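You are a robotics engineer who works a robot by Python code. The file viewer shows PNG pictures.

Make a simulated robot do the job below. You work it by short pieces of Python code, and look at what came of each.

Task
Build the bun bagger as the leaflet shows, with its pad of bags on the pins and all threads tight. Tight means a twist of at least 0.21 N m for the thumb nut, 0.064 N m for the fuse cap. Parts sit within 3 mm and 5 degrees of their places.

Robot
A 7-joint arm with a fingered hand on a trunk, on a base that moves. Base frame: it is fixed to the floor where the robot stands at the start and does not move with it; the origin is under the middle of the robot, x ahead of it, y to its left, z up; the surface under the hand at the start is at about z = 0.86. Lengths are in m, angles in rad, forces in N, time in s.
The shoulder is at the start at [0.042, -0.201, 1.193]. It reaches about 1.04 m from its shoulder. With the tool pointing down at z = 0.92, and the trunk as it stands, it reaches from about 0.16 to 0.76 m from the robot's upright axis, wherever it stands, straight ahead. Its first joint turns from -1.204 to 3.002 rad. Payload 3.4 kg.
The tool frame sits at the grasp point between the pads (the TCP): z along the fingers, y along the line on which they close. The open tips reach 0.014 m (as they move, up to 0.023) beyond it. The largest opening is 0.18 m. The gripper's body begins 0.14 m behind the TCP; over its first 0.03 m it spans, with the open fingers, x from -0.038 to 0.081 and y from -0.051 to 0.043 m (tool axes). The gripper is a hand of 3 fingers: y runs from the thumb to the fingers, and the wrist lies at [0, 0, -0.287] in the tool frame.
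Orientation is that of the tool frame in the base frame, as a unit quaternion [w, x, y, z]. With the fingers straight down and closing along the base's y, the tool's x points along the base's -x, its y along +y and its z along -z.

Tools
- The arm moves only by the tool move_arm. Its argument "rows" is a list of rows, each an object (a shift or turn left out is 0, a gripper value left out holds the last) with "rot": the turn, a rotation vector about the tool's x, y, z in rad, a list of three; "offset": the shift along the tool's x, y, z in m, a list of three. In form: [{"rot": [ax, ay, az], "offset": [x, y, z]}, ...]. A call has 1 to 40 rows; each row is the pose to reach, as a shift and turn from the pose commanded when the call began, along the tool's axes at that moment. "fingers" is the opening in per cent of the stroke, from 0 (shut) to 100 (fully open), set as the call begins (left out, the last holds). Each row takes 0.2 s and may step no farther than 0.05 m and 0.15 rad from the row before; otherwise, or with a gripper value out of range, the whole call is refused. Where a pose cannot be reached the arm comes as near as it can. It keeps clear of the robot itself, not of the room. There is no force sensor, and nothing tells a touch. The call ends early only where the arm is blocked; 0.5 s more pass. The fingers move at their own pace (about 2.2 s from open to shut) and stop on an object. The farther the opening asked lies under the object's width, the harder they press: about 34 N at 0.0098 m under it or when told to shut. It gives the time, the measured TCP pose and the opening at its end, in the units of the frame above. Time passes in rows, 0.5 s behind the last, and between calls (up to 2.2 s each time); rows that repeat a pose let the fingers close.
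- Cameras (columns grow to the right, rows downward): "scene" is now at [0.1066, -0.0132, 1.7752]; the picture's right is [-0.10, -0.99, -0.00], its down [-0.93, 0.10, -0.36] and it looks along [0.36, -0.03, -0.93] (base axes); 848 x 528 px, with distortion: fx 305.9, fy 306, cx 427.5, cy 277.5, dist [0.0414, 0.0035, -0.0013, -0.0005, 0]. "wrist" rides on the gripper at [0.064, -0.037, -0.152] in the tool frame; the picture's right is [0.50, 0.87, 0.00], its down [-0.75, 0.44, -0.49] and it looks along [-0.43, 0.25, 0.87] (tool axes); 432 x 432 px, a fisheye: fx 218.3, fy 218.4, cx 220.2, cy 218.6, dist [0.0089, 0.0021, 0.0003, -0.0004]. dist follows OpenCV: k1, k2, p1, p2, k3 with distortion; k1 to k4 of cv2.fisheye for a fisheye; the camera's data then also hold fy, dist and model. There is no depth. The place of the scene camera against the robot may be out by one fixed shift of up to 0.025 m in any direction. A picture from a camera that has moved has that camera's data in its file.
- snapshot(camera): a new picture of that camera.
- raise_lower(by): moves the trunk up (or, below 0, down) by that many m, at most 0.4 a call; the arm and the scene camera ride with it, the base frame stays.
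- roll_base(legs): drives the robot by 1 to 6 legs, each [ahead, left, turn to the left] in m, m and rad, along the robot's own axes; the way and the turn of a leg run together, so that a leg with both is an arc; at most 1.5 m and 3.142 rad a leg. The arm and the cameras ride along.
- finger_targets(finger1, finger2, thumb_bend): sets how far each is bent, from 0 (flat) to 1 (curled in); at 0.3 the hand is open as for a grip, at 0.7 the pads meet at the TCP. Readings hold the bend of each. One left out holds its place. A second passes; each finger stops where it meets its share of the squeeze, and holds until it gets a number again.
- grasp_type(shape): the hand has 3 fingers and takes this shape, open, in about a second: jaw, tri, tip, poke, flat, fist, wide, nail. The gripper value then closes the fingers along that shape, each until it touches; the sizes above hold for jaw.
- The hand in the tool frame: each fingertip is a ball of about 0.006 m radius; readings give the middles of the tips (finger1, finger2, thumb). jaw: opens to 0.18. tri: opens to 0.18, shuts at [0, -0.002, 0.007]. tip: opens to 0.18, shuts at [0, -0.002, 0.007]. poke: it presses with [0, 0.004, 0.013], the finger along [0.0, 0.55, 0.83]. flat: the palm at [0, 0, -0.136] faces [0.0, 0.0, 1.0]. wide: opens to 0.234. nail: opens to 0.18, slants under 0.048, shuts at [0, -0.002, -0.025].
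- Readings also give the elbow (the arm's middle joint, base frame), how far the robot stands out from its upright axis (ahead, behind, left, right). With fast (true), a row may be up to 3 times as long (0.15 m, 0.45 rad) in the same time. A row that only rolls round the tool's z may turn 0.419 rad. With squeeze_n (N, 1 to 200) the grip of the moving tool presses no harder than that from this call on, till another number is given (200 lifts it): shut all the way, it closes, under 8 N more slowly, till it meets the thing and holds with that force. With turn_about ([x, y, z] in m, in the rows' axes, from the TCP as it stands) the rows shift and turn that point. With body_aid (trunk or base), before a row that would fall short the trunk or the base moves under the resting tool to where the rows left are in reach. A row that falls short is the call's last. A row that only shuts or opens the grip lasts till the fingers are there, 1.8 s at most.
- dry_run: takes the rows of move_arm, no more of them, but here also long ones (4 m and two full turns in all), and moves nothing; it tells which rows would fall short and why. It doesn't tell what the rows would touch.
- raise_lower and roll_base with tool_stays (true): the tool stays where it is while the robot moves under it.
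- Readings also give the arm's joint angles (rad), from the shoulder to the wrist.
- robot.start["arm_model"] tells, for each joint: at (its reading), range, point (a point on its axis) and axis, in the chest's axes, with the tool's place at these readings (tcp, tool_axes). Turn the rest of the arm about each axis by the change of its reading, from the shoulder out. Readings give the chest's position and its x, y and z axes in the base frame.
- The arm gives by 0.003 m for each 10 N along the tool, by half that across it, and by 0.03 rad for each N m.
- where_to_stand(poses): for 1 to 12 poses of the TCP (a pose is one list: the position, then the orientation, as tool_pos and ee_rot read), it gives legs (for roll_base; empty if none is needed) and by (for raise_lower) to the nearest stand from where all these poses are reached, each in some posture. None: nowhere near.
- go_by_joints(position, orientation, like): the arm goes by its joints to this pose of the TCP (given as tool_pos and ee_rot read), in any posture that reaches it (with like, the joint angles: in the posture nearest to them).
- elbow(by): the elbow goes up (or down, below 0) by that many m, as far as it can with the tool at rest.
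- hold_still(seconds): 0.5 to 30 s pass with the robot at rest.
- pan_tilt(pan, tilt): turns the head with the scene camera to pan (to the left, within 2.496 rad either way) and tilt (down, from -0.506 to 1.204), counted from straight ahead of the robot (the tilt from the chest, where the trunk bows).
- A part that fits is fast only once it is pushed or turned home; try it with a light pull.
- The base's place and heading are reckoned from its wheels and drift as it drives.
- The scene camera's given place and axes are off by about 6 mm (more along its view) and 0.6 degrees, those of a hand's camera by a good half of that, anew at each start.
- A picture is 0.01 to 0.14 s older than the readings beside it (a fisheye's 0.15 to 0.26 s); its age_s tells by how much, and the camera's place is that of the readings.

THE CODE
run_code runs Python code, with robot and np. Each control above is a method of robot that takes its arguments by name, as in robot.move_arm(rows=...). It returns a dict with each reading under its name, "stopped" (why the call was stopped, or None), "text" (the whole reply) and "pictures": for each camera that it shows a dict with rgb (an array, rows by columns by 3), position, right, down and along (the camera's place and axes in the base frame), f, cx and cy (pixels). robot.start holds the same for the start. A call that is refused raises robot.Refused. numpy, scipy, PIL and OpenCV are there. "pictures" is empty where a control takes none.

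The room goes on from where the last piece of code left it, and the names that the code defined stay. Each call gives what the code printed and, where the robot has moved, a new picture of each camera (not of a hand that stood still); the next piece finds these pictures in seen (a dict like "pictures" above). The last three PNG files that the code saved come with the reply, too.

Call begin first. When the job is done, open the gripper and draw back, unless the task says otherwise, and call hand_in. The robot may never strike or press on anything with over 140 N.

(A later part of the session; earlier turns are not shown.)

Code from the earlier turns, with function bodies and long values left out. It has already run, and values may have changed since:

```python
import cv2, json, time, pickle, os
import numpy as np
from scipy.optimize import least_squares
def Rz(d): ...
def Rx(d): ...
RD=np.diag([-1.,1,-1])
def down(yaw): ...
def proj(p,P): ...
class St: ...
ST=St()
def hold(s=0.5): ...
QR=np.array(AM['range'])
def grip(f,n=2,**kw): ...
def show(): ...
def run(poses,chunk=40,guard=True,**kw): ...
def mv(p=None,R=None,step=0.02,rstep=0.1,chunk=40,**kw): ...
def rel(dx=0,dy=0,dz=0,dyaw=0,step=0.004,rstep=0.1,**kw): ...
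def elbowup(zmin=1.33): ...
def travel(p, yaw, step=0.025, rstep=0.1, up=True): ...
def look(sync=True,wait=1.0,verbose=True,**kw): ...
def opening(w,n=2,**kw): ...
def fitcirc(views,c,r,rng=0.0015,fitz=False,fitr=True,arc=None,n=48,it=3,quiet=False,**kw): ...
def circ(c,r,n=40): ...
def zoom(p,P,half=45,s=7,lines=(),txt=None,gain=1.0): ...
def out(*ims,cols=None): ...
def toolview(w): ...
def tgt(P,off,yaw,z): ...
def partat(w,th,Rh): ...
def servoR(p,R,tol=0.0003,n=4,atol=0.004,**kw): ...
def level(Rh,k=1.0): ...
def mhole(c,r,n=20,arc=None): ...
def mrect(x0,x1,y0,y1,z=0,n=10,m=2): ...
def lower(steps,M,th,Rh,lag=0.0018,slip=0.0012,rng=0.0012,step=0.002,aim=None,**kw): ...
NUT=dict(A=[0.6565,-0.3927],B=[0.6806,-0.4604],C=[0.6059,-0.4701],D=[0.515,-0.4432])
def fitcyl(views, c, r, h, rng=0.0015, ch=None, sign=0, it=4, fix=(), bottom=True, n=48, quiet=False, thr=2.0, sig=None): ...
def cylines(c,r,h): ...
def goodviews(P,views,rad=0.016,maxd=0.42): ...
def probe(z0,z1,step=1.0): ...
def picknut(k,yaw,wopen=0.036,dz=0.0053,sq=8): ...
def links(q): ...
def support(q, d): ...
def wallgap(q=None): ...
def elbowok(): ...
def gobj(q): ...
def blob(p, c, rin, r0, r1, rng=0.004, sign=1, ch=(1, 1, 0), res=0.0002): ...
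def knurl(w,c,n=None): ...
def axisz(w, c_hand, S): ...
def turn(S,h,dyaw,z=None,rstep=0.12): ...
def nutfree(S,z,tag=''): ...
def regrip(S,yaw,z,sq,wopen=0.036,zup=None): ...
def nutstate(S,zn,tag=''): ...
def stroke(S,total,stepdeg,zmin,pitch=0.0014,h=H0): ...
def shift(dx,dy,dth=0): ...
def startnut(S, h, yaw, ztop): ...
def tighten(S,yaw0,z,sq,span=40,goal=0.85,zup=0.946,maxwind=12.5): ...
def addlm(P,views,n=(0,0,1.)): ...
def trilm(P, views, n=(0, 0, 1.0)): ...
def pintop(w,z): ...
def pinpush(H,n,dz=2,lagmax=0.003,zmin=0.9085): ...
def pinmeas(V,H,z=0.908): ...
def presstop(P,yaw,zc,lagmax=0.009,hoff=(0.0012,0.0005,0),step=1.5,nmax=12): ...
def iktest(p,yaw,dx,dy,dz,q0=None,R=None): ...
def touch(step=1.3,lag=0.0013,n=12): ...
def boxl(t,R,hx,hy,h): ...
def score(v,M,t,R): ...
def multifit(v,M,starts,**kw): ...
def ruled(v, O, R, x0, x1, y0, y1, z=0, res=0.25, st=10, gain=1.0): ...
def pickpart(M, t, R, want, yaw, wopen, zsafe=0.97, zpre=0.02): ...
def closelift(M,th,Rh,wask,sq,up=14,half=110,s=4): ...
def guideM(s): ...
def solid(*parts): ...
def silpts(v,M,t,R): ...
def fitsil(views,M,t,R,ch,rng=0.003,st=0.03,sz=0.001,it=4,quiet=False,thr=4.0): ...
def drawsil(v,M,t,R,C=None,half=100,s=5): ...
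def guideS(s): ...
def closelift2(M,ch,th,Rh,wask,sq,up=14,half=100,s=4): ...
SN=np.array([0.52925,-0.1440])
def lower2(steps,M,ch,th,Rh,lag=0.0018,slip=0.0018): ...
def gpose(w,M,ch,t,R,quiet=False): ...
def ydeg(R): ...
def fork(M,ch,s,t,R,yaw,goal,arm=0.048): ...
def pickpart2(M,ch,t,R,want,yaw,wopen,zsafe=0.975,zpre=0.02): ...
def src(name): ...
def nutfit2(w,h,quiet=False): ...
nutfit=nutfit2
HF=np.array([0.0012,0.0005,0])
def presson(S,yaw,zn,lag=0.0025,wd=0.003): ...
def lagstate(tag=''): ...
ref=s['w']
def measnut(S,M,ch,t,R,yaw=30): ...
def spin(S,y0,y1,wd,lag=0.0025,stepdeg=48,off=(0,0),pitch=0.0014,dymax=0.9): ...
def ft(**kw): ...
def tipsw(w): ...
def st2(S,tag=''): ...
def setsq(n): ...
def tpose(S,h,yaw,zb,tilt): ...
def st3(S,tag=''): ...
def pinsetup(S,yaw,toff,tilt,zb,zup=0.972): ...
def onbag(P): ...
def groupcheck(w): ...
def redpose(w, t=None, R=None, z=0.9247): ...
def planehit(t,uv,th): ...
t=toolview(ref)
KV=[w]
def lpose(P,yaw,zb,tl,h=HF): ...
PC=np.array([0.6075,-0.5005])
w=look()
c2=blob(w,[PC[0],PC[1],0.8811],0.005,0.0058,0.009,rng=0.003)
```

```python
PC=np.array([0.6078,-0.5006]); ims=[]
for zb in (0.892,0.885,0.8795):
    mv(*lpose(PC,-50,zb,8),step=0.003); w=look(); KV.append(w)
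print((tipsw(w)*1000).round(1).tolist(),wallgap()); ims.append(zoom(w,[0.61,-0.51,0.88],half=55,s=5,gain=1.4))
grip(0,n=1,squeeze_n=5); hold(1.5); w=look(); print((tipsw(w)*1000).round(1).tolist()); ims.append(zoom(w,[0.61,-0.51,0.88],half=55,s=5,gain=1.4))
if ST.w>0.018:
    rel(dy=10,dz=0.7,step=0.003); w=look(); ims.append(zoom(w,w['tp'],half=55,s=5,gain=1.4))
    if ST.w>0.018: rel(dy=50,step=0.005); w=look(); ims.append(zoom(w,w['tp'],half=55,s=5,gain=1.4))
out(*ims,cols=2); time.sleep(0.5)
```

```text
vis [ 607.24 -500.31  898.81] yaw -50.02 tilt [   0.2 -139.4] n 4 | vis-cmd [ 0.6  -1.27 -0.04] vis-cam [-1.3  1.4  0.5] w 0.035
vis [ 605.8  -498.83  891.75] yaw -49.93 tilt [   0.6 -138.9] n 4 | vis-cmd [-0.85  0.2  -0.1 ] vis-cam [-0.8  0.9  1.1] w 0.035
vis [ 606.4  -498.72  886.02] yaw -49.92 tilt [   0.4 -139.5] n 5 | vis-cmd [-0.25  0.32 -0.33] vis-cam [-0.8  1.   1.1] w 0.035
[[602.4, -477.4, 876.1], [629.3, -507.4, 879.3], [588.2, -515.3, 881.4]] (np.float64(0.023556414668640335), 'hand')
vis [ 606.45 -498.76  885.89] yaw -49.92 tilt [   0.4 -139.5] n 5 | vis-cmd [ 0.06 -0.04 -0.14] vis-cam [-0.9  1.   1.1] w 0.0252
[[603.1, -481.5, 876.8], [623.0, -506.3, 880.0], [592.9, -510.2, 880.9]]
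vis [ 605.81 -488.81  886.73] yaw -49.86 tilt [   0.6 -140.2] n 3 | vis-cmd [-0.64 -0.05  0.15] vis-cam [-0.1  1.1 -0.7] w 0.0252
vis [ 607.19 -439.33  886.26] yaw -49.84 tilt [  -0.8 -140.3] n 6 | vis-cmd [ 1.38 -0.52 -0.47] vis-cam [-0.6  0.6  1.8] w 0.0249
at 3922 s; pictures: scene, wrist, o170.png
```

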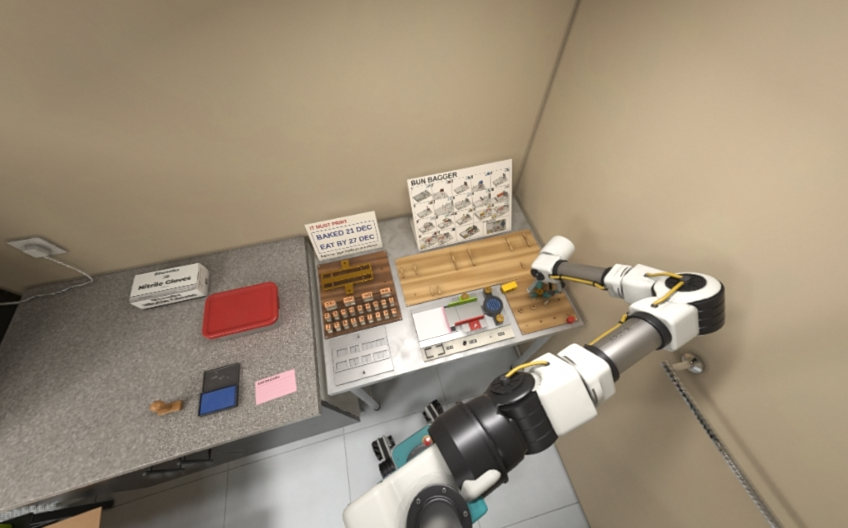

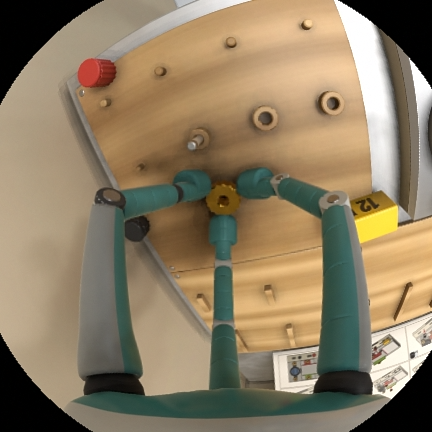

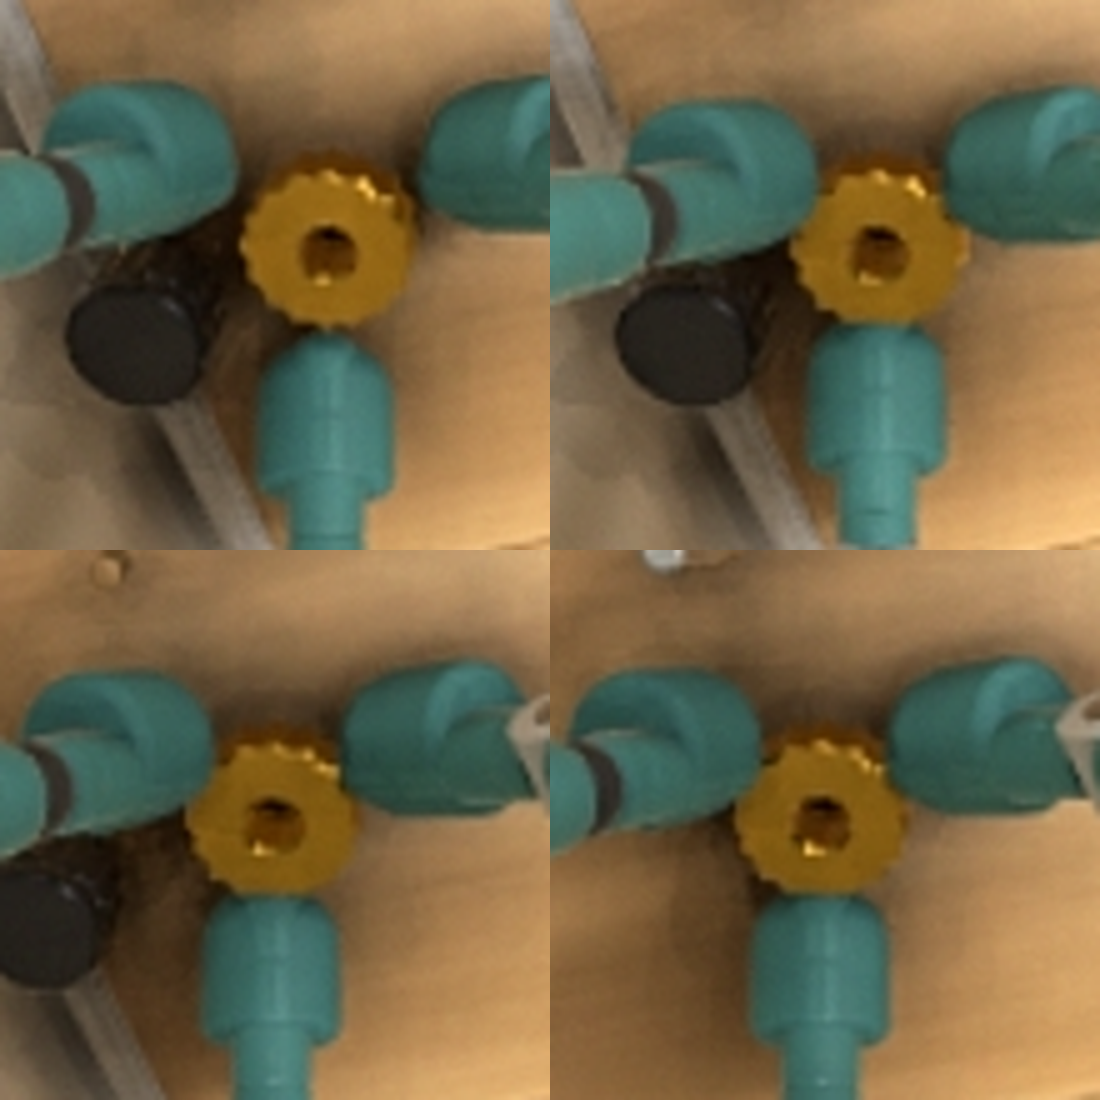

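```python
rel(dz=-0.5); opening(0.036,n=1); hold(0.7); rel(dz=25,step=0.005); w=look(); c2=blob(w,[0.6085,-0.441,0.8811],0.005,0.0058,0.009,rng=0.003); print(c2); PC=c2
mv([0.6085,-0.43,0.95],down(-50),step=0.008); ST.yaw=-50; show()
pts=dict(SN=([0.529,-0.144,0.935],-90,0),SNup=([0.529,-0.144,0.985],-90,0),bay=([0.49,0.015,0.90],-90,0),bayup=([0.49,0.015,0.97],-90,0),fuse=([0.49,-0.094,0.91],-90,0),fuseup=([0.49,-0.094,0.97],-90,0),air=([0.49,-0.194,0.90],-90,0),airup=([0.49,-0.194,0.97],-90,0),SF=([0.645,-0.144,0.935],-80,0),bat=([0.656,-0.33,0.89],-90,0),fz=([0.557,-0.442,0.90],-60,0),cap=([0.473,-0.498,0.89],-60,8),knob=([0.615,-0.5345,0.89],-60,22))
for dx,dy in ((0,0),(-0.04,0),(-0.07,0)):
    print('shift',dx,dy)
    for k,(p,y,tl) in pts.items():
        q0=ST.q.copy(); q0[6]=-np.radians(y+60); q,e,el,g=iktest(p,y,dx,dy,0,q0=q0,R=Rx(-tl)@down(y)); print('  ',k,q.round(2),'%.4f'%e,el.round(2),g[0],g[1])
print(QR)
```

```text
vis [ 606.59 -438.68  911.29] yaw -49.85 tilt [   1.3 -139. ] n 10 | vis-cmd [-0.6   0.65  0.53] vis-cam [-0.9  0.6 -0. ] w 0.0371
[ 0.6083 -0.4408  0.8811]
p [ 608.6 -433.   948.5] yaw -50.2 z [ 0.001 -0.003 -1.   ] w 0.0371 q [ 0.63  1.84 -1.18  1.86  1.64 -1.   -0.37] elb [ 0.289 -0.427  1.431] trunk [-0.469, 0.073] t 3929.0
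shift 0 0
   SN [ 0.63  1.63 -1.2   2.5   1.12 -1.21  1.25] 0.0008 [ 0.34 -0.42  1.36] 0.058 elbow
   SNup [ 1.01  1.65 -1.38  2.5   1.33 -1.33  1.16] 0.0158 [ 0.33 -0.43  1.36] 0.058 elbow
   bay [ 0.03  0.72 -0.56  2.5   0.68 -2.    1.28] 0.0056 [ 0.32 -0.28  1.06] 0.196 elbow
   bayup [ 0.37  0.87 -0.67  2.5   1.1  -2.    1.49] 0.0387 [ 0.41 -0.3   1.13] 0.18 elbow
   fuse [-0.29  0.7  -0.06  2.5   0.74 -2.    0.92] 0.0161 [ 0.23 -0.31  1.07] 0.166 elbow
   fuseup [-0.13  0.92 -0.04  2.5   1.1  -2.    1.1 ] 0.0436 [ 0.3  -0.35  1.13] 0.123 elbow
   air [ 0.56  1.76 -1.38  2.5   0.96 -0.98  1.22] 0.0000 [ 0.31 -0.43  1.4 ] 0.049 elbow
   airup [ 2.34  2.05 -2.56  2.5   1.2  -1.69  0.88] 0.0242 [ 0.22 -0.42  1.23] 0.058 elbow
   SF [ 0.78  1.41 -1.14  2.18  1.27 -1.36  0.88] 0.0000 [ 0.39 -0.4   1.31] 0.092 elbow
   bat [ 0.64  1.59 -1.16  1.86  1.42 -1.07  0.59] 0.0000 [ 0.34 -0.42  1.35] 0.062 elbow
   fz [ 0.58  1.86 -1.33  1.89  1.6  -0.8  -0.2 ] 0.0000 [ 0.28 -0.43  1.43] 0.049 elbow
   cap [ 0.55  1.99 -1.56  2.    1.31 -0.61 -0.02] 0.0000 [ 0.25 -0.43  1.47] 0.025 hand
   knob [ 0.52  1.69 -1.27  1.72  1.13 -0.99  0.08] 0.0000 [ 0.32 -0.43  1.38] 0.024 hand
shift -0.04 0
   SN [ 0.67  1.55 -1.15  2.4   1.19 -1.27  1.18] 0.0000 [ 0.31 -0.42  1.34] 0.067 elbow
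   SNup [ 0.73  1.6  -1.06  2.45  1.32 -1.35  1.16] 0.0000 [ 0.3  -0.42  1.36] 0.063 elbow
   bay [ 0.71  1.12 -1.28  2.45  0.96 -1.54  1.57] 0.0000 [ 0.4  -0.34  1.22] 0.149 elbow
   bayup [ 0.36  0.87 -0.62  2.5   1.06 -2.    1.44] 0.0107 [ 0.36 -0.3   1.13] 0.178 elbow
   fuse [ 0.61  1.45 -1.21  2.49  1.02 -1.31  1.37] 0.0000 [ 0.33 -0.41  1.31] 0.078 elbow
   fuseup [-0.08  0.92 -0.07  2.5   1.06 -2.    1.1 ] 0.0151 [ 0.27 -0.35  1.13] 0.126 elbow
   air [ 0.57  1.69 -1.28  2.41  1.07 -1.04  1.15] 0.0000 [ 0.28 -0.43  1.38] 0.053 elbow
   airup [ 0.65  1.8  -1.15  2.5   1.27 -1.14  1.09] 0.0000 [ 0.26 -0.43  1.42] 0.05 elbow
   SF [ 0.85  1.33 -1.15  2.05  1.29 -1.4   0.82] 0.0000 [ 0.37 -0.38  1.29] 0.107 elbow
   bat [ 0.71  1.49 -1.14  1.73  1.43 -1.16  0.53] 0.0000 [ 0.33 -0.41  1.32] 0.076 elbow
   fz [ 0.59  1.78 -1.26  1.79  1.62 -0.89 -0.22] 0.0000 [ 0.26 -0.43  1.41] 0.049 elbow
   cap [ 0.53  1.92 -1.46  1.93  1.39 -0.69 -0.07] 0.0000 [ 0.23 -0.43  1.45] 0.025 hand
   knob [ 0.57  1.59 -1.22  1.6   1.15 -1.07 -0.01] 0.0000 [ 0.3  -0.42  1.35] 0.024 hand
shift -0.07 0
   SN [ 0.71  1.49 -1.14  2.32  1.23 -1.31  1.13] 0.0000 [ 0.3  -0.41  1.33] 0.075 elbow
   SNup [ 0.77  1.54 -1.06  2.37  1.34 -1.39  1.12] 0.0000 [ 0.29 -0.42  1.34] 0.072 elbow
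   bay [ 0.76  1.1  -1.27  2.38  1.01 -1.52  1.51] 0.0000 [ 0.38 -0.33  1.22] 0.156 elbow
   bayup [ 0.9   1.14 -1.22  2.47  1.2  -1.62  1.55] 0.0000 [ 0.39 -0.34  1.25] 0.149 elbow
   fuse [ 0.66  1.41 -1.2   2.41  1.08 -1.33  1.31] 0.0000 [ 0.31 -0.4   1.3 ] 0.086 elbow
   fuseup [ 0.75  1.47 -1.11  2.49  1.24 -1.42  1.31] 0.0000 [ 0.31 -0.41  1.32] 0.081 elbow
   air [ 0.59  1.64 -1.22  2.34  1.14 -1.09  1.1 ] 0.0000 [ 0.26 -0.43  1.36] 0.057 elbow
   airup [ 0.66  1.73 -1.11  2.42  1.31 -1.19  1.05] 0.0000 [ 0.24 -0.43  1.4 ] 0.052 elbow
   SF [ 0.9   1.27 -1.17  1.95  1.3  -1.42  0.76] 0.0000 [ 0.36 -0.37  1.28] 0.119 elbow
   bat [ 0.77  1.41 -1.15  1.63  1.43 -1.21  0.49] 0.0000 [ 0.32 -0.4   1.31] 0.089 elbow
   fz [ 0.61  1.71 -1.2   1.7   1.62 -0.97 -0.24] 0.0000 [ 0.25 -0.43  1.39] 0.052 fore
   cap [ 0.53  1.87 -1.39  1.86  1.43 -0.75 -0.1 ] 0.0000 [ 0.21 -0.43  1.44] 0.025 hand
   knob [ 0.64  1.52 -1.21  1.5   1.15 -1.13 -0.07] 0.0000 [ 0.29 -0.41  1.33] 0.024 hand
[[-1.1519  2.9671]
 [-0.4014  2.5656]
 [-2.5656  2.5656]
 [ 0.0349  2.5133]
 [-2.8623  2.8623]
 [-2.0071  2.0071]
 [-3.002   3.002 ]]
at 3929 s; pictures: scene, wrist
```

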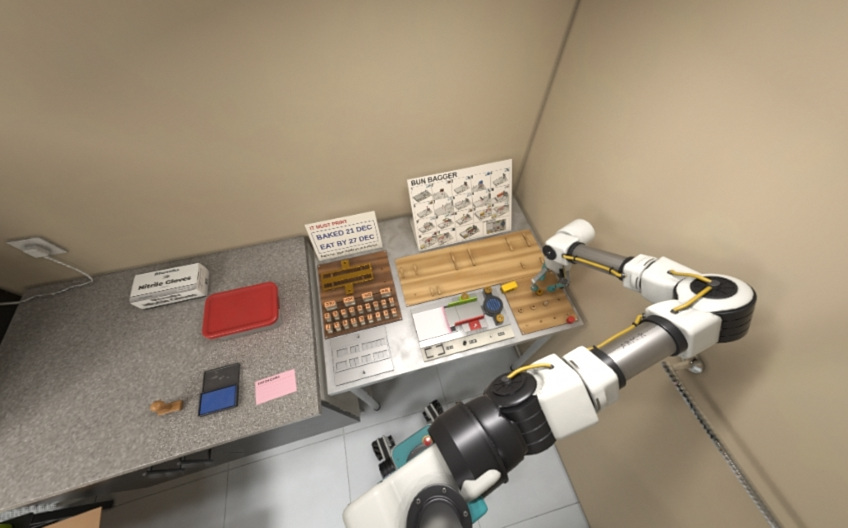

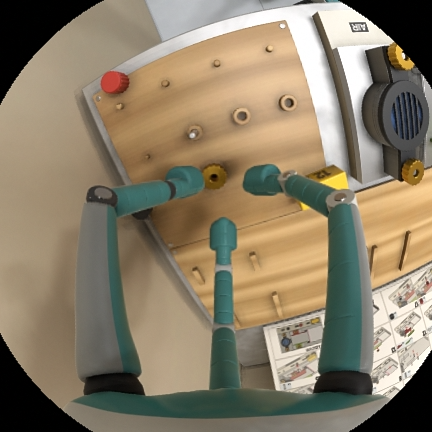

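```python
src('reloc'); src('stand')
mv([0.62,-0.40,1.0],step=0.015); travel([0.68,-0.24,1.03],-30); show(); print(wallgap())
q=shift(-0.085,0.0); show(); w=look(); print(wallgap())
```

```text
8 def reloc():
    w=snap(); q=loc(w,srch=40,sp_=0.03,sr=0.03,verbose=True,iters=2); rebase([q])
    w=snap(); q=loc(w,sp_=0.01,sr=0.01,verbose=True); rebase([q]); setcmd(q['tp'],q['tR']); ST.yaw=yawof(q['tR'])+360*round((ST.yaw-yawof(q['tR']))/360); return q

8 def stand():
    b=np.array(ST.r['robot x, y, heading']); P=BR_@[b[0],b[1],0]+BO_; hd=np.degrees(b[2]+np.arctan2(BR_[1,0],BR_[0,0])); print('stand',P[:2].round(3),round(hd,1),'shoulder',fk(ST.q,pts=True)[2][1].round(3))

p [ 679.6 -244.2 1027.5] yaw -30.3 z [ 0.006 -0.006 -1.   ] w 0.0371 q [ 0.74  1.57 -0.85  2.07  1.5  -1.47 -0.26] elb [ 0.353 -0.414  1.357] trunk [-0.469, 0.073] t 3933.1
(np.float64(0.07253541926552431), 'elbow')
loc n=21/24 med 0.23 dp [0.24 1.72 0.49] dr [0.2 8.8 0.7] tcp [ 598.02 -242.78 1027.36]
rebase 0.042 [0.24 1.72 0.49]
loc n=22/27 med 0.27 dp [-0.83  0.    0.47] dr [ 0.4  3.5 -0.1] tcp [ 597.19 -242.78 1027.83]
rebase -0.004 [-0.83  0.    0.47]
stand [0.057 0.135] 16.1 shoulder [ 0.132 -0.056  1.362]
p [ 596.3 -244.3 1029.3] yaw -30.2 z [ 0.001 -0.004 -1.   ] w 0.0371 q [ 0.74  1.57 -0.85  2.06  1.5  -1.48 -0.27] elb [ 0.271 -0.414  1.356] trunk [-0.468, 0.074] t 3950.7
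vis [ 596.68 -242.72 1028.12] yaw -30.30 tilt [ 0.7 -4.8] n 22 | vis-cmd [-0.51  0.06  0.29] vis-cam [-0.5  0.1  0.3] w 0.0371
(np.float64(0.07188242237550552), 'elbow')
at 3952 s; pictures: scene, wrist
```

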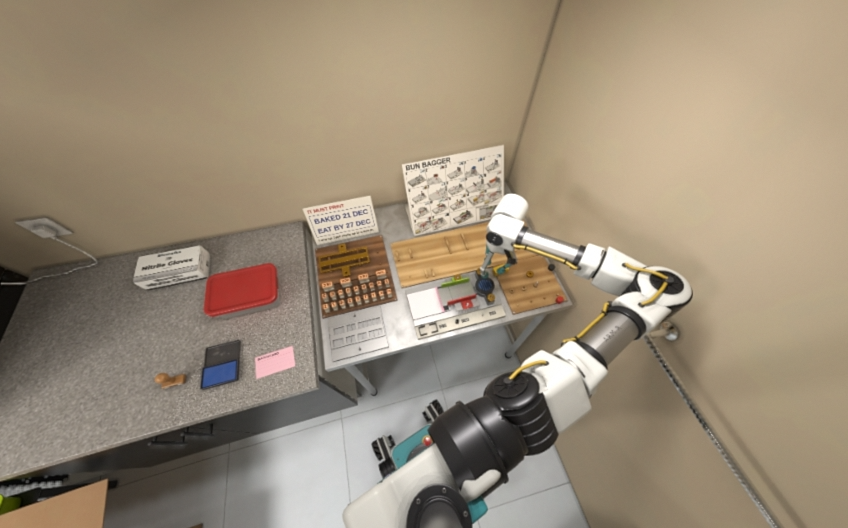

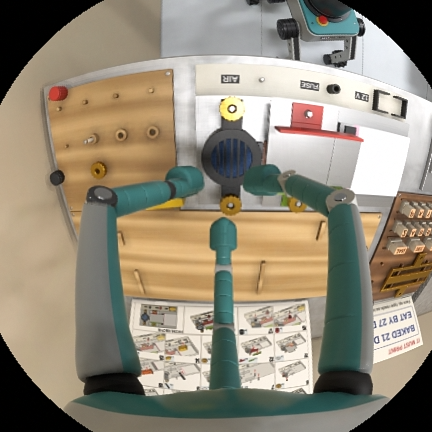

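```python
NUT['C']=np.array([0.6083,-0.4408]) if isinstance(NUT,dict) else None
travel([0.608,-0.40,0.985],-30)
w,h=picknut('C',-30,wopen=0.036,dz=0.0048,sq=7); print(h,wallgap())
out(zoom(toolview(w),[0.002,0.001,-0.008],half=36,s=9,gain=1.3,lines=[circ(h,0.013),circ(h,0.0049),circ(h-[0,0,0.0124],0.013)])); time.sleep(0.5)
```

```text
vis [ 607.4  -442.45  934.15] yaw -30.24 tilt [-0.1 -3.7] n 10 | vis-cmd [-0.9  -1.65 -0.85] vis-cam [-0.9 -0.6 -1.3] w 0.0371
vis [ 608.46 -439.01  910.42] yaw -29.71 tilt [0.  5.8] n 6 | vis-cmd [0.16 1.79 0.42] vis-cam [-0.2 -1.  -0.6] w 0.0371
nut at [ 0.6093 -0.4406  0.8811]
servo 2 err [ 0.41 -0.16  0.63] ang [-6.2  1.5 -5.8] n 3
vis [ 608.93 -440.76  885.03] yaw -29.77 tilt [1.2 4.6] n 3 | vis-cmd [-0.37 -0.16 -0.87] vis-cam [-1.5 -0.6 -0.8] w 0.0371
vis [ 609.65 -440.52  886.52] yaw -29.78 tilt [2.2 5. ] n 3 | vis-cmd [0.35 0.08 0.62] vis-cam [-1.   0.1 -0.5] w 0.0371
0.025
vis [ 609.39 -441.04  901.56] yaw -29.72 tilt [1.  5.3] n 5 | vis-cmd [-0.26 -0.52  0.04] vis-cam [ 0.1  0.1 -1.2] w 0.025
rim [ 1.27 -0.1 ] hole [0.6  0.03] 9.2 cyl [ 1.53 -0.08] 26.3
[ 0.0013 -0.0001 -0.0054] (np.float64(0.057981093486850155), 'wrist')
at 3972 s; pictures: scene, wrist, o171.png
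```

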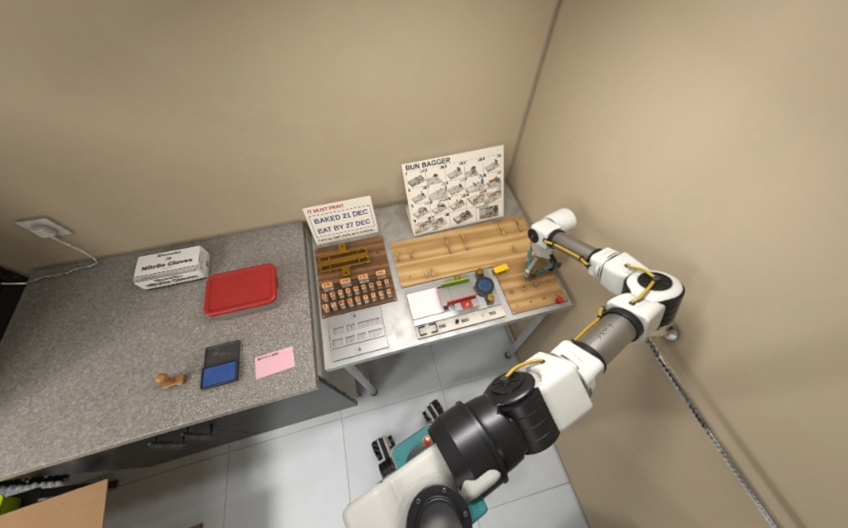

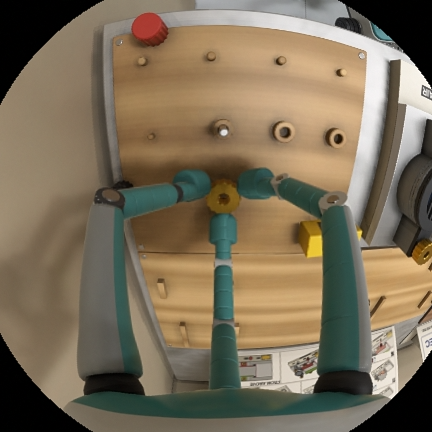

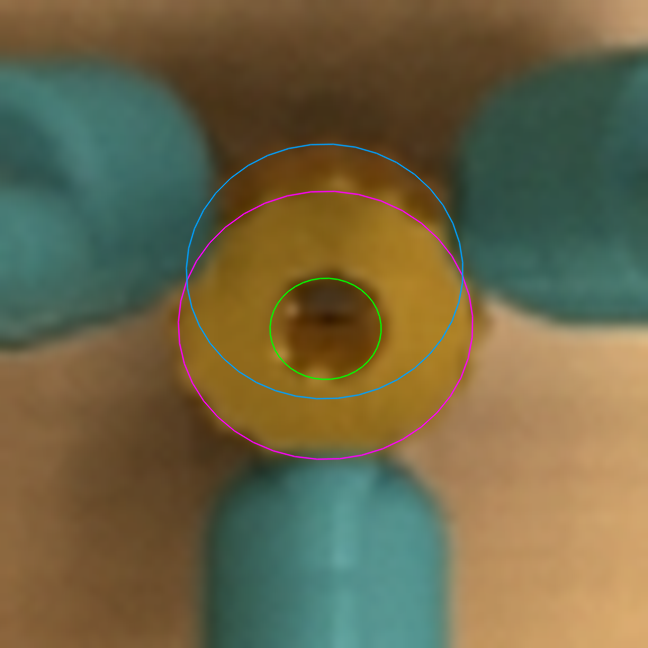

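```python
mv([0.608,-0.41,0.99],step=0.012); travel([SN[0],SN[1],0.992],-90); w=look(); h=nutfit(w,h); show()
ims=[zoom(w,[SN[0],SN[1],0.928],half=25,s=12,gain=1.3,lines=[circ([SN[0],SN[1],0.930],0.004),circ([SN[0],SN[1],0.9247],0.004)])]
c,r=fitcirc(w,[SN[0],SN[1],0.930],0.0032,rng=0.0015)
mv(tgt(SN,h,-90,0.962),-90,step=0.006); w=look(); h=nutfit(w,h); b=redpose(w); print(b[1:3],ydeg(b[3]))
ims.append(zoom(w,[SN[0],SN[1],0.945],half=50,s=6,gain=1.3,lines=[circ([SN[0],SN[1],0.930],0.004)]))
out(*ims); time.sleep(0.5)
```

```text
vis [ 531.94 -143.43  991.62] yaw -90.15 tilt [-3.6  1. ] n 17 | vis-cmd [ 2.69  0.57 -0.38] vis-cam [ 1.3  0.  -0.6] w 0.0248
rim [1.19 0.68] hole [ 0.71 -0.2 ] 8.1 cyl [1.25 0.52] 26.5
p [ 531.2 -145.4  992.8] yaw -90.2 z [-0.003  0.    -1.   ] w 0.0248 q [ 0.6   1.51 -0.84  2.34  1.37 -1.44  1.1 ] elb [ 0.282 -0.406  1.336] trunk [-0.468, 0.074] t 3979.1
circ [ 529.42 -143.66  930.  ] d 5.03 n 40 med 0.14
vis [ 527.99 -143.52  962.24] yaw -90.13 tilt [ 3.2 -1.1] n 17 | vis-cmd [-0.74 -0.71  0.24] vis-cam [ 0.1 -0.8 -1.1] w 0.0248
rim [1.13 0.74] hole [0.72 0.15] 8.4 cyl [1.61 1.02] 25.4
(np.float64(0.926), array([ 0.5289, -0.1434,  0.926 ])) 0.3188532314642516
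at 3982 s; pictures: scene, wrist, o172.png
```

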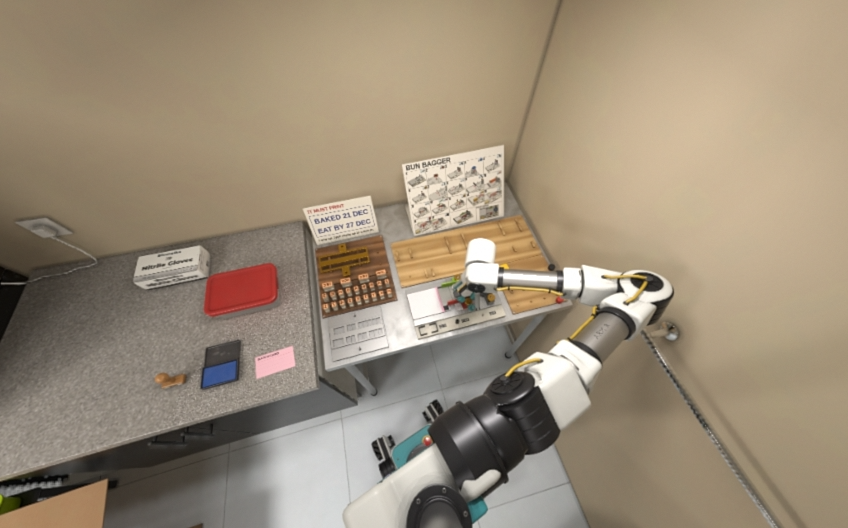

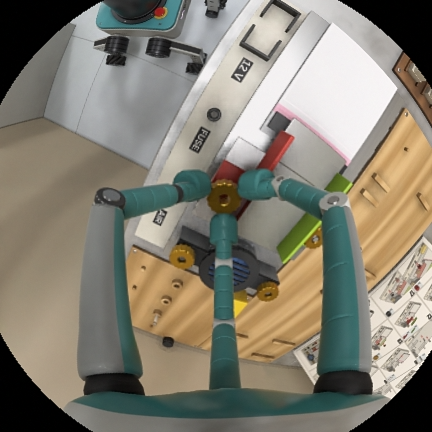

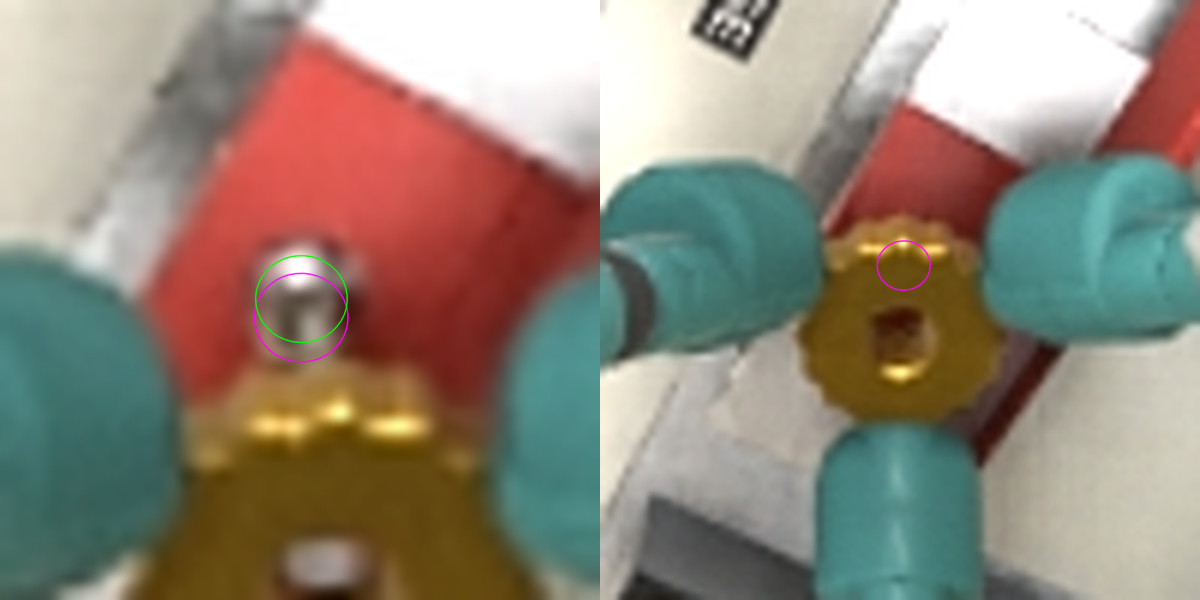

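```python
h=np.array([0.0012,0.0005,-0.0054]); SN=np.array([0.5293,-0.1439])
w=servoR(tgt(SN,h,-90,0.957),down(-90),tol=0.0003,n=4,atol=0.02); ims=[]
for i in range(10):
    rel(dz=-1.2,step=0.001); w=look(sync=False,verbose=False,wait=0.7); d=(w['tp']-ST.cp_)*1000; hh=nutfit(w,h,quiet=True)
    print('cmd %.1f'%(ST.cp_[2]*1000),'d',d.round(1),'nut',(partat(w,hh,np.eye(3))[0]*1000).round(1),(hh[:2]*1000).round(1),'r',(np.linalg.norm(ST.tips[:,:2],axis=1)*1000).round(1),w['nl'])
    ims.append(zoom(toolview(w),[0,0,-0.008],half=48,s=4,gain=1.4))
    if ST.cp_[2]<0.9490 or d[2]>1.5: break
out(*ims,cols=4); time.sleep(0.6)
```

```text
servo 4 err [-0.34  0.27  0.23] ang [1.5 4.5 2.8] n 16
cmd 955.6 d [ 0.1 -0.1  0.5] nut [ 529.8 -144.1  950.6] [1.  0.6] r [17.4 16.9 17.4] 17
cmd 954.4 d [ 0.3  0.7 -0.1] nut [ 529.9 -143.4  948.8] [1.1 0.4] r [17.4 16.9 17.4] 16
cmd 953.2 d [-0.2  0.3 -0.3] nut [ 529.2 -143.5  947.5] [0.9 0.3] r [17.4 16.9 17.4] 16
cmd 952.0 d [-0.2  0.3  0.3] nut [ 529.3 -143.6  946.9] [0.9 0.4] r [17.4 16.9 17.4] 16
cmd 950.8 d [ 0.2  0.5 -0. ] nut [ 529.3 -143.2  945.3] [ 0.8 -0. ] r [17.4 16.9 17.4] 17
cmd 949.6 d [-0.6  0.8  0.1] nut [ 528.7 -143.2  944.2] [1.1 0.2] r [17.4 16.9 17.4] 18
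cmd 948.4 d [-0.3  0.1 -0.1] nut [ 529.2 -144.   942.8] [1.1 0.4] r [16.7 15.9 17.1] 17
at 3998 s; pictures: scene, wrist, o173.png
```

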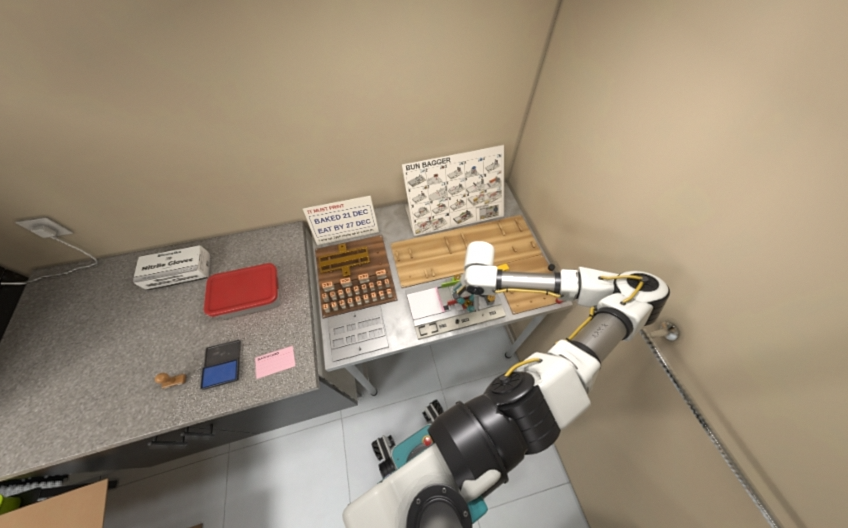

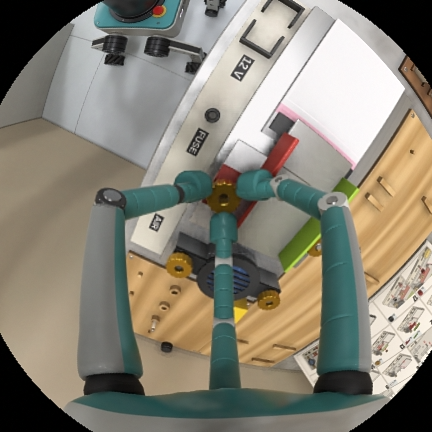

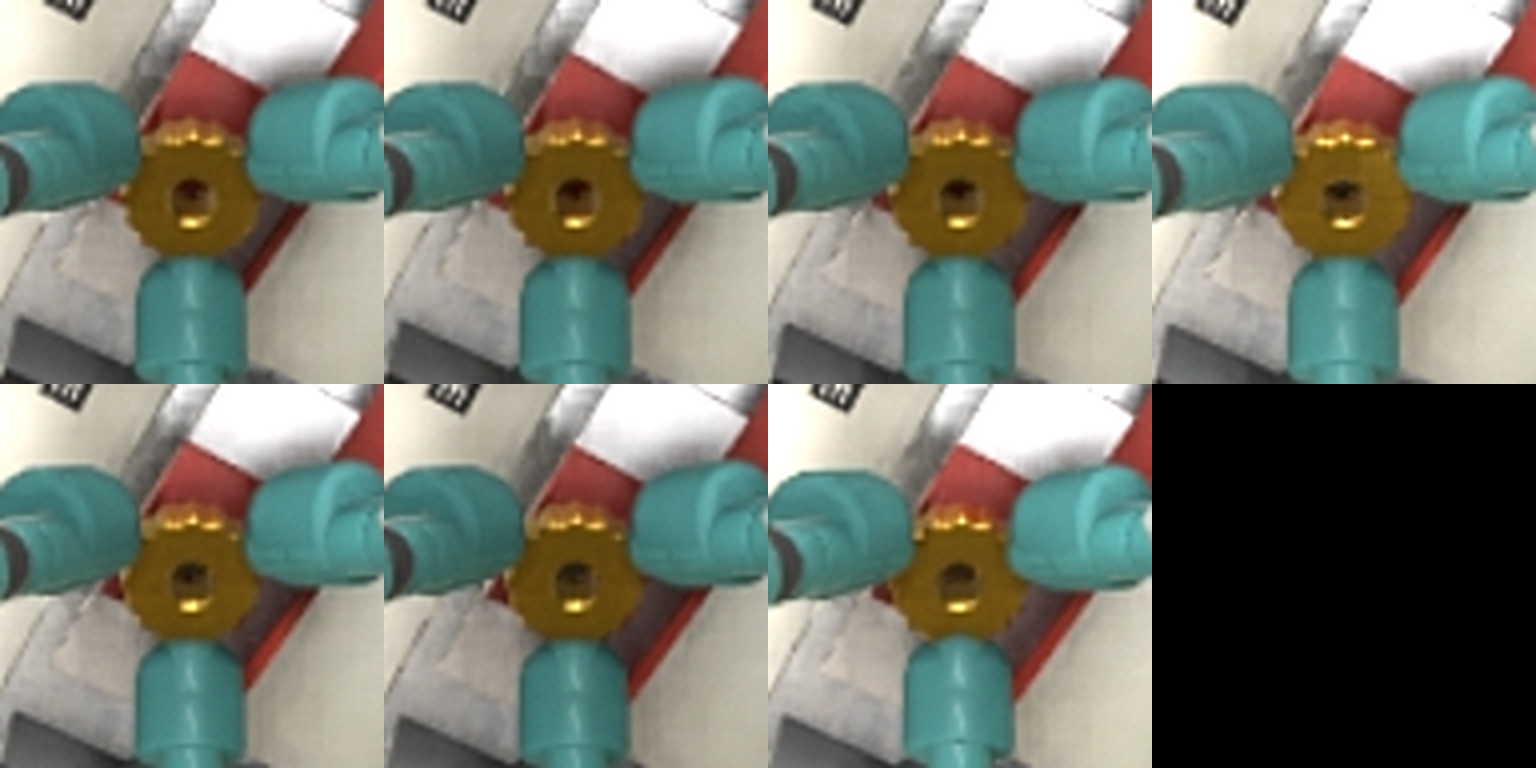

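```python
ims=[]
for i in range(10):
    rel(dz=-1.0,step=0.001); w=look(sync=False,verbose=False,wait=0.7); d=(w['tp']-ST.cp_)*1000; hh=nutfit(w,h,quiet=True)
    print('cmd %.1f'%(ST.cp_[2]*1000),'d',d.round(1),'nut',(partat(w,hh,np.eye(3))[0]*1000).round(1),(hh[:2]*1000).round(1),'r',(np.linalg.norm(ST.tips[:,:2],axis=1)*1000).round(1),w['nl'])
    ims.append(zoom(toolview(w),[0,0,-0.008],half=48,s=4,gain=1.4))
    if ST.cp_[2]<0.9395 or d[2]>1.5: break
out(*ims,cols=4); time.sleep(0.6)
```

```text
cmd 947.4 d [0.2 0.2 0.7] nut [ 529.7 -144.1  942.7] [1.3 0.3] r [16.7 15.9 17.1] 16
cmd 946.4 d [ 0.1 -0.  -0.3] nut [ 529.4 -144.1  940.7] [1.1 0.1] r [16.7 15.9 17.1] 16
cmd 945.4 d [-0.1  0.2  0.4] nut [ 529.4 -144.4  940.4] [1.7 0.4] r [16.7 15.9 17.1] 15
cmd 944.4 d [-0.2  0.4  0.2] nut [ 529.4 -144.5  939.1] [1.9 0.4] r [16.7 15.9 17.1] 16
cmd 943.4 d [ 0.3  0.4 -0.4] nut [ 529.6 -144.5  937.6] [1.9 0.1] r [16.7 15.9 17.1] 16
cmd 942.4 d [ 0.2 -0.1 -0.7] nut [ 529.7 -145.   936.3] [1.9 0.3] r [16.7 15.9 17.1] 16
cmd 941.4 d [-0.   0.1  0.1] nut [ 529.6 -144.9  936.1] [2.  0.5] r [16.7 15.9 17.1] 15
cmd 940.4 d [ 0.3 -0.1 -0.1] nut [ 529.6 -145.   934.8] [1.9 0.2] r [15.8 17.2 17.5] 16
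cmd 939.4 d [-0.1 -0.6  0.2] nut [ 530.  -145.6  934.2] [2.1 1. ] r [17.2 16.6 14.8] 16
at 4010 s; pictures: scene, wrist, o174.png
```

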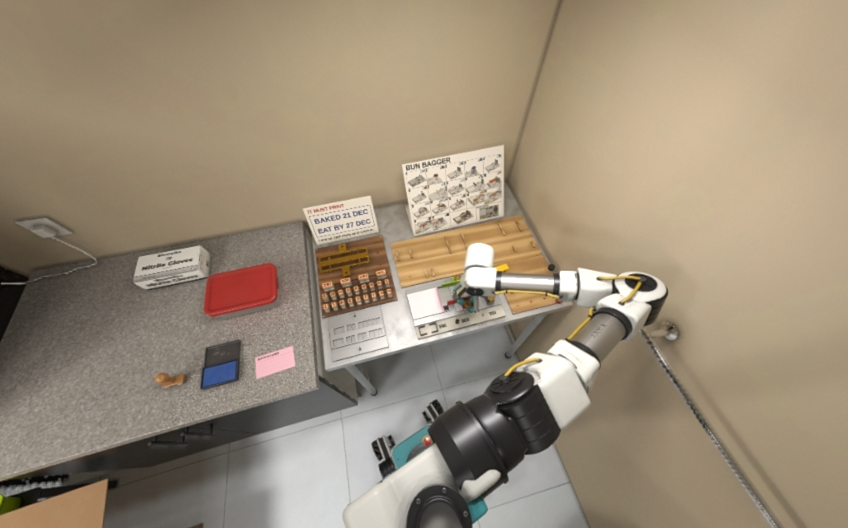

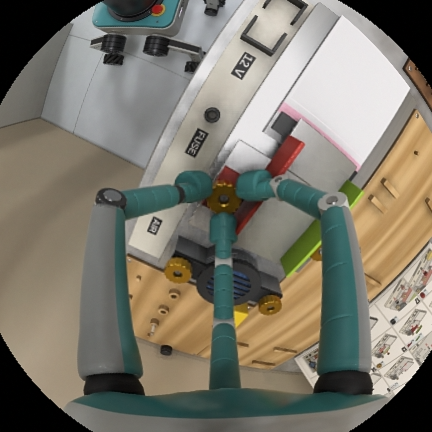

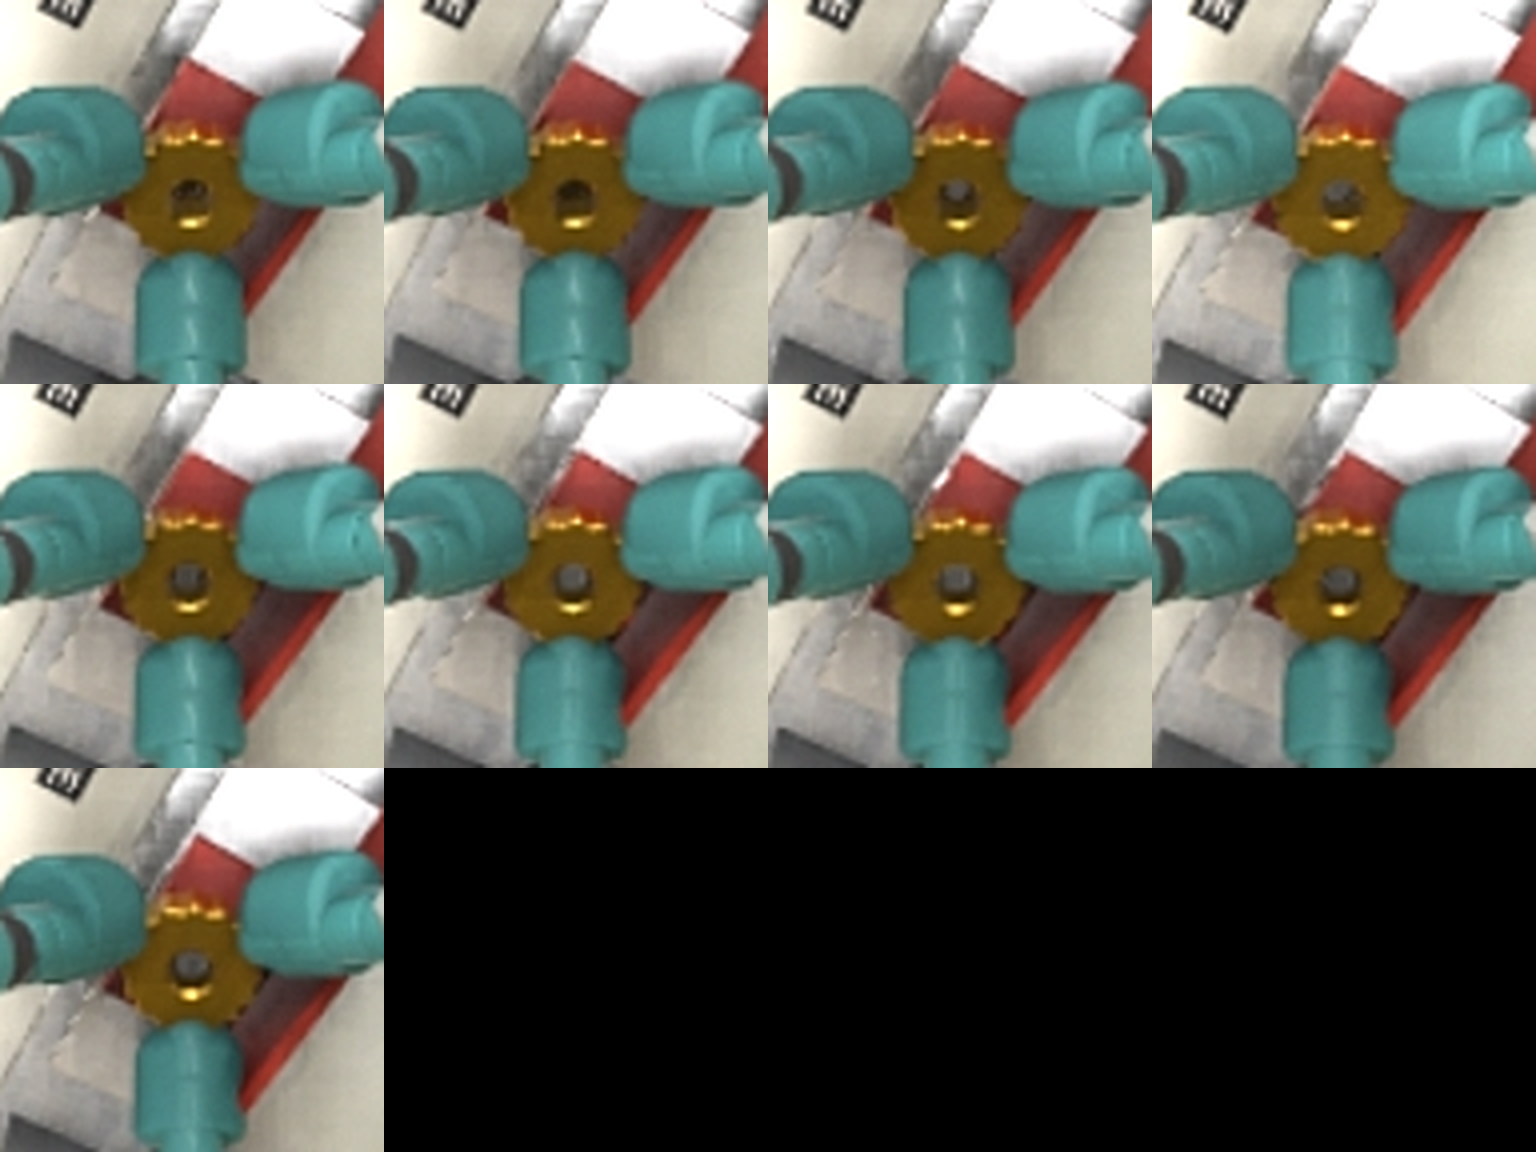

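```python
ims=[]
for i in range(3):
    rel(dz=-0.8,step=0.001); s=nutstate(SN,0.936,'dn'); w=s['w']; L=w['tp'][2]-ST.cp_[2]
    if L>0.0012: break
ims.append(zoom(toolview(w),[0,0,-0.008],half=45,s=6,gain=1.4))
rel(dz=max(0,L*1000),step=0.001)
p0=ST.cp_.copy(); R0=ST.cR_.copy()
P=[(p0+np.array(d)/1000,R0) for d in [(0,0,0.3),(-0.7,0,1.0),(-1.4,0,2.5),(-1.8,0,5),(-1.8,0,8),(-1.8,0,12),(-1.8,0,17),(-1.8,0,23),(-1.8,0,28)]]
run(P,fingers=0.029/0.18*100); opening(0.045,n=1); hold(0.5); s=nutstate(SN,0.936,'free'); w=s['w']; b=redpose(w); print(b[1:3],ydeg(b[3]))
ims.append(zoom(w,[SN[0],SN[1],0.93],half=45,s=6,gain=1.4,lines=[circ([SN[0],SN[1],0.936],0.013),circ([SN[0],SN[1],0.936],0.0049)]))
out(*ims); time.sleep(0.6)
```

```text
dn yaw -90 ylag -0.01 tcpz 939.6 lag 1.0 [-0.1 -0.5] nutz 934.8 miss -0.2 knurl 4.6 (7) w 0.0228
dn yaw -90 ylag -0.01 tcpz 939.3 lag 1.6 [-0.2 -0.4] nutz 934.8 miss -0.0 knurl 4.3 (6) w 0.0228
free yaw -90 ylag 0.02 tcpz 967.4 lag 0.0 [0.6 0.9] nutz 934.4 miss -0.1 knurl 3.7 (5) w 0.0464
(np.float64(0.926), array([ 0.5291, -0.1431,  0.926 ])) -1.2611230182032174
at 4017 s; pictures: scene, wrist, o175.png
```

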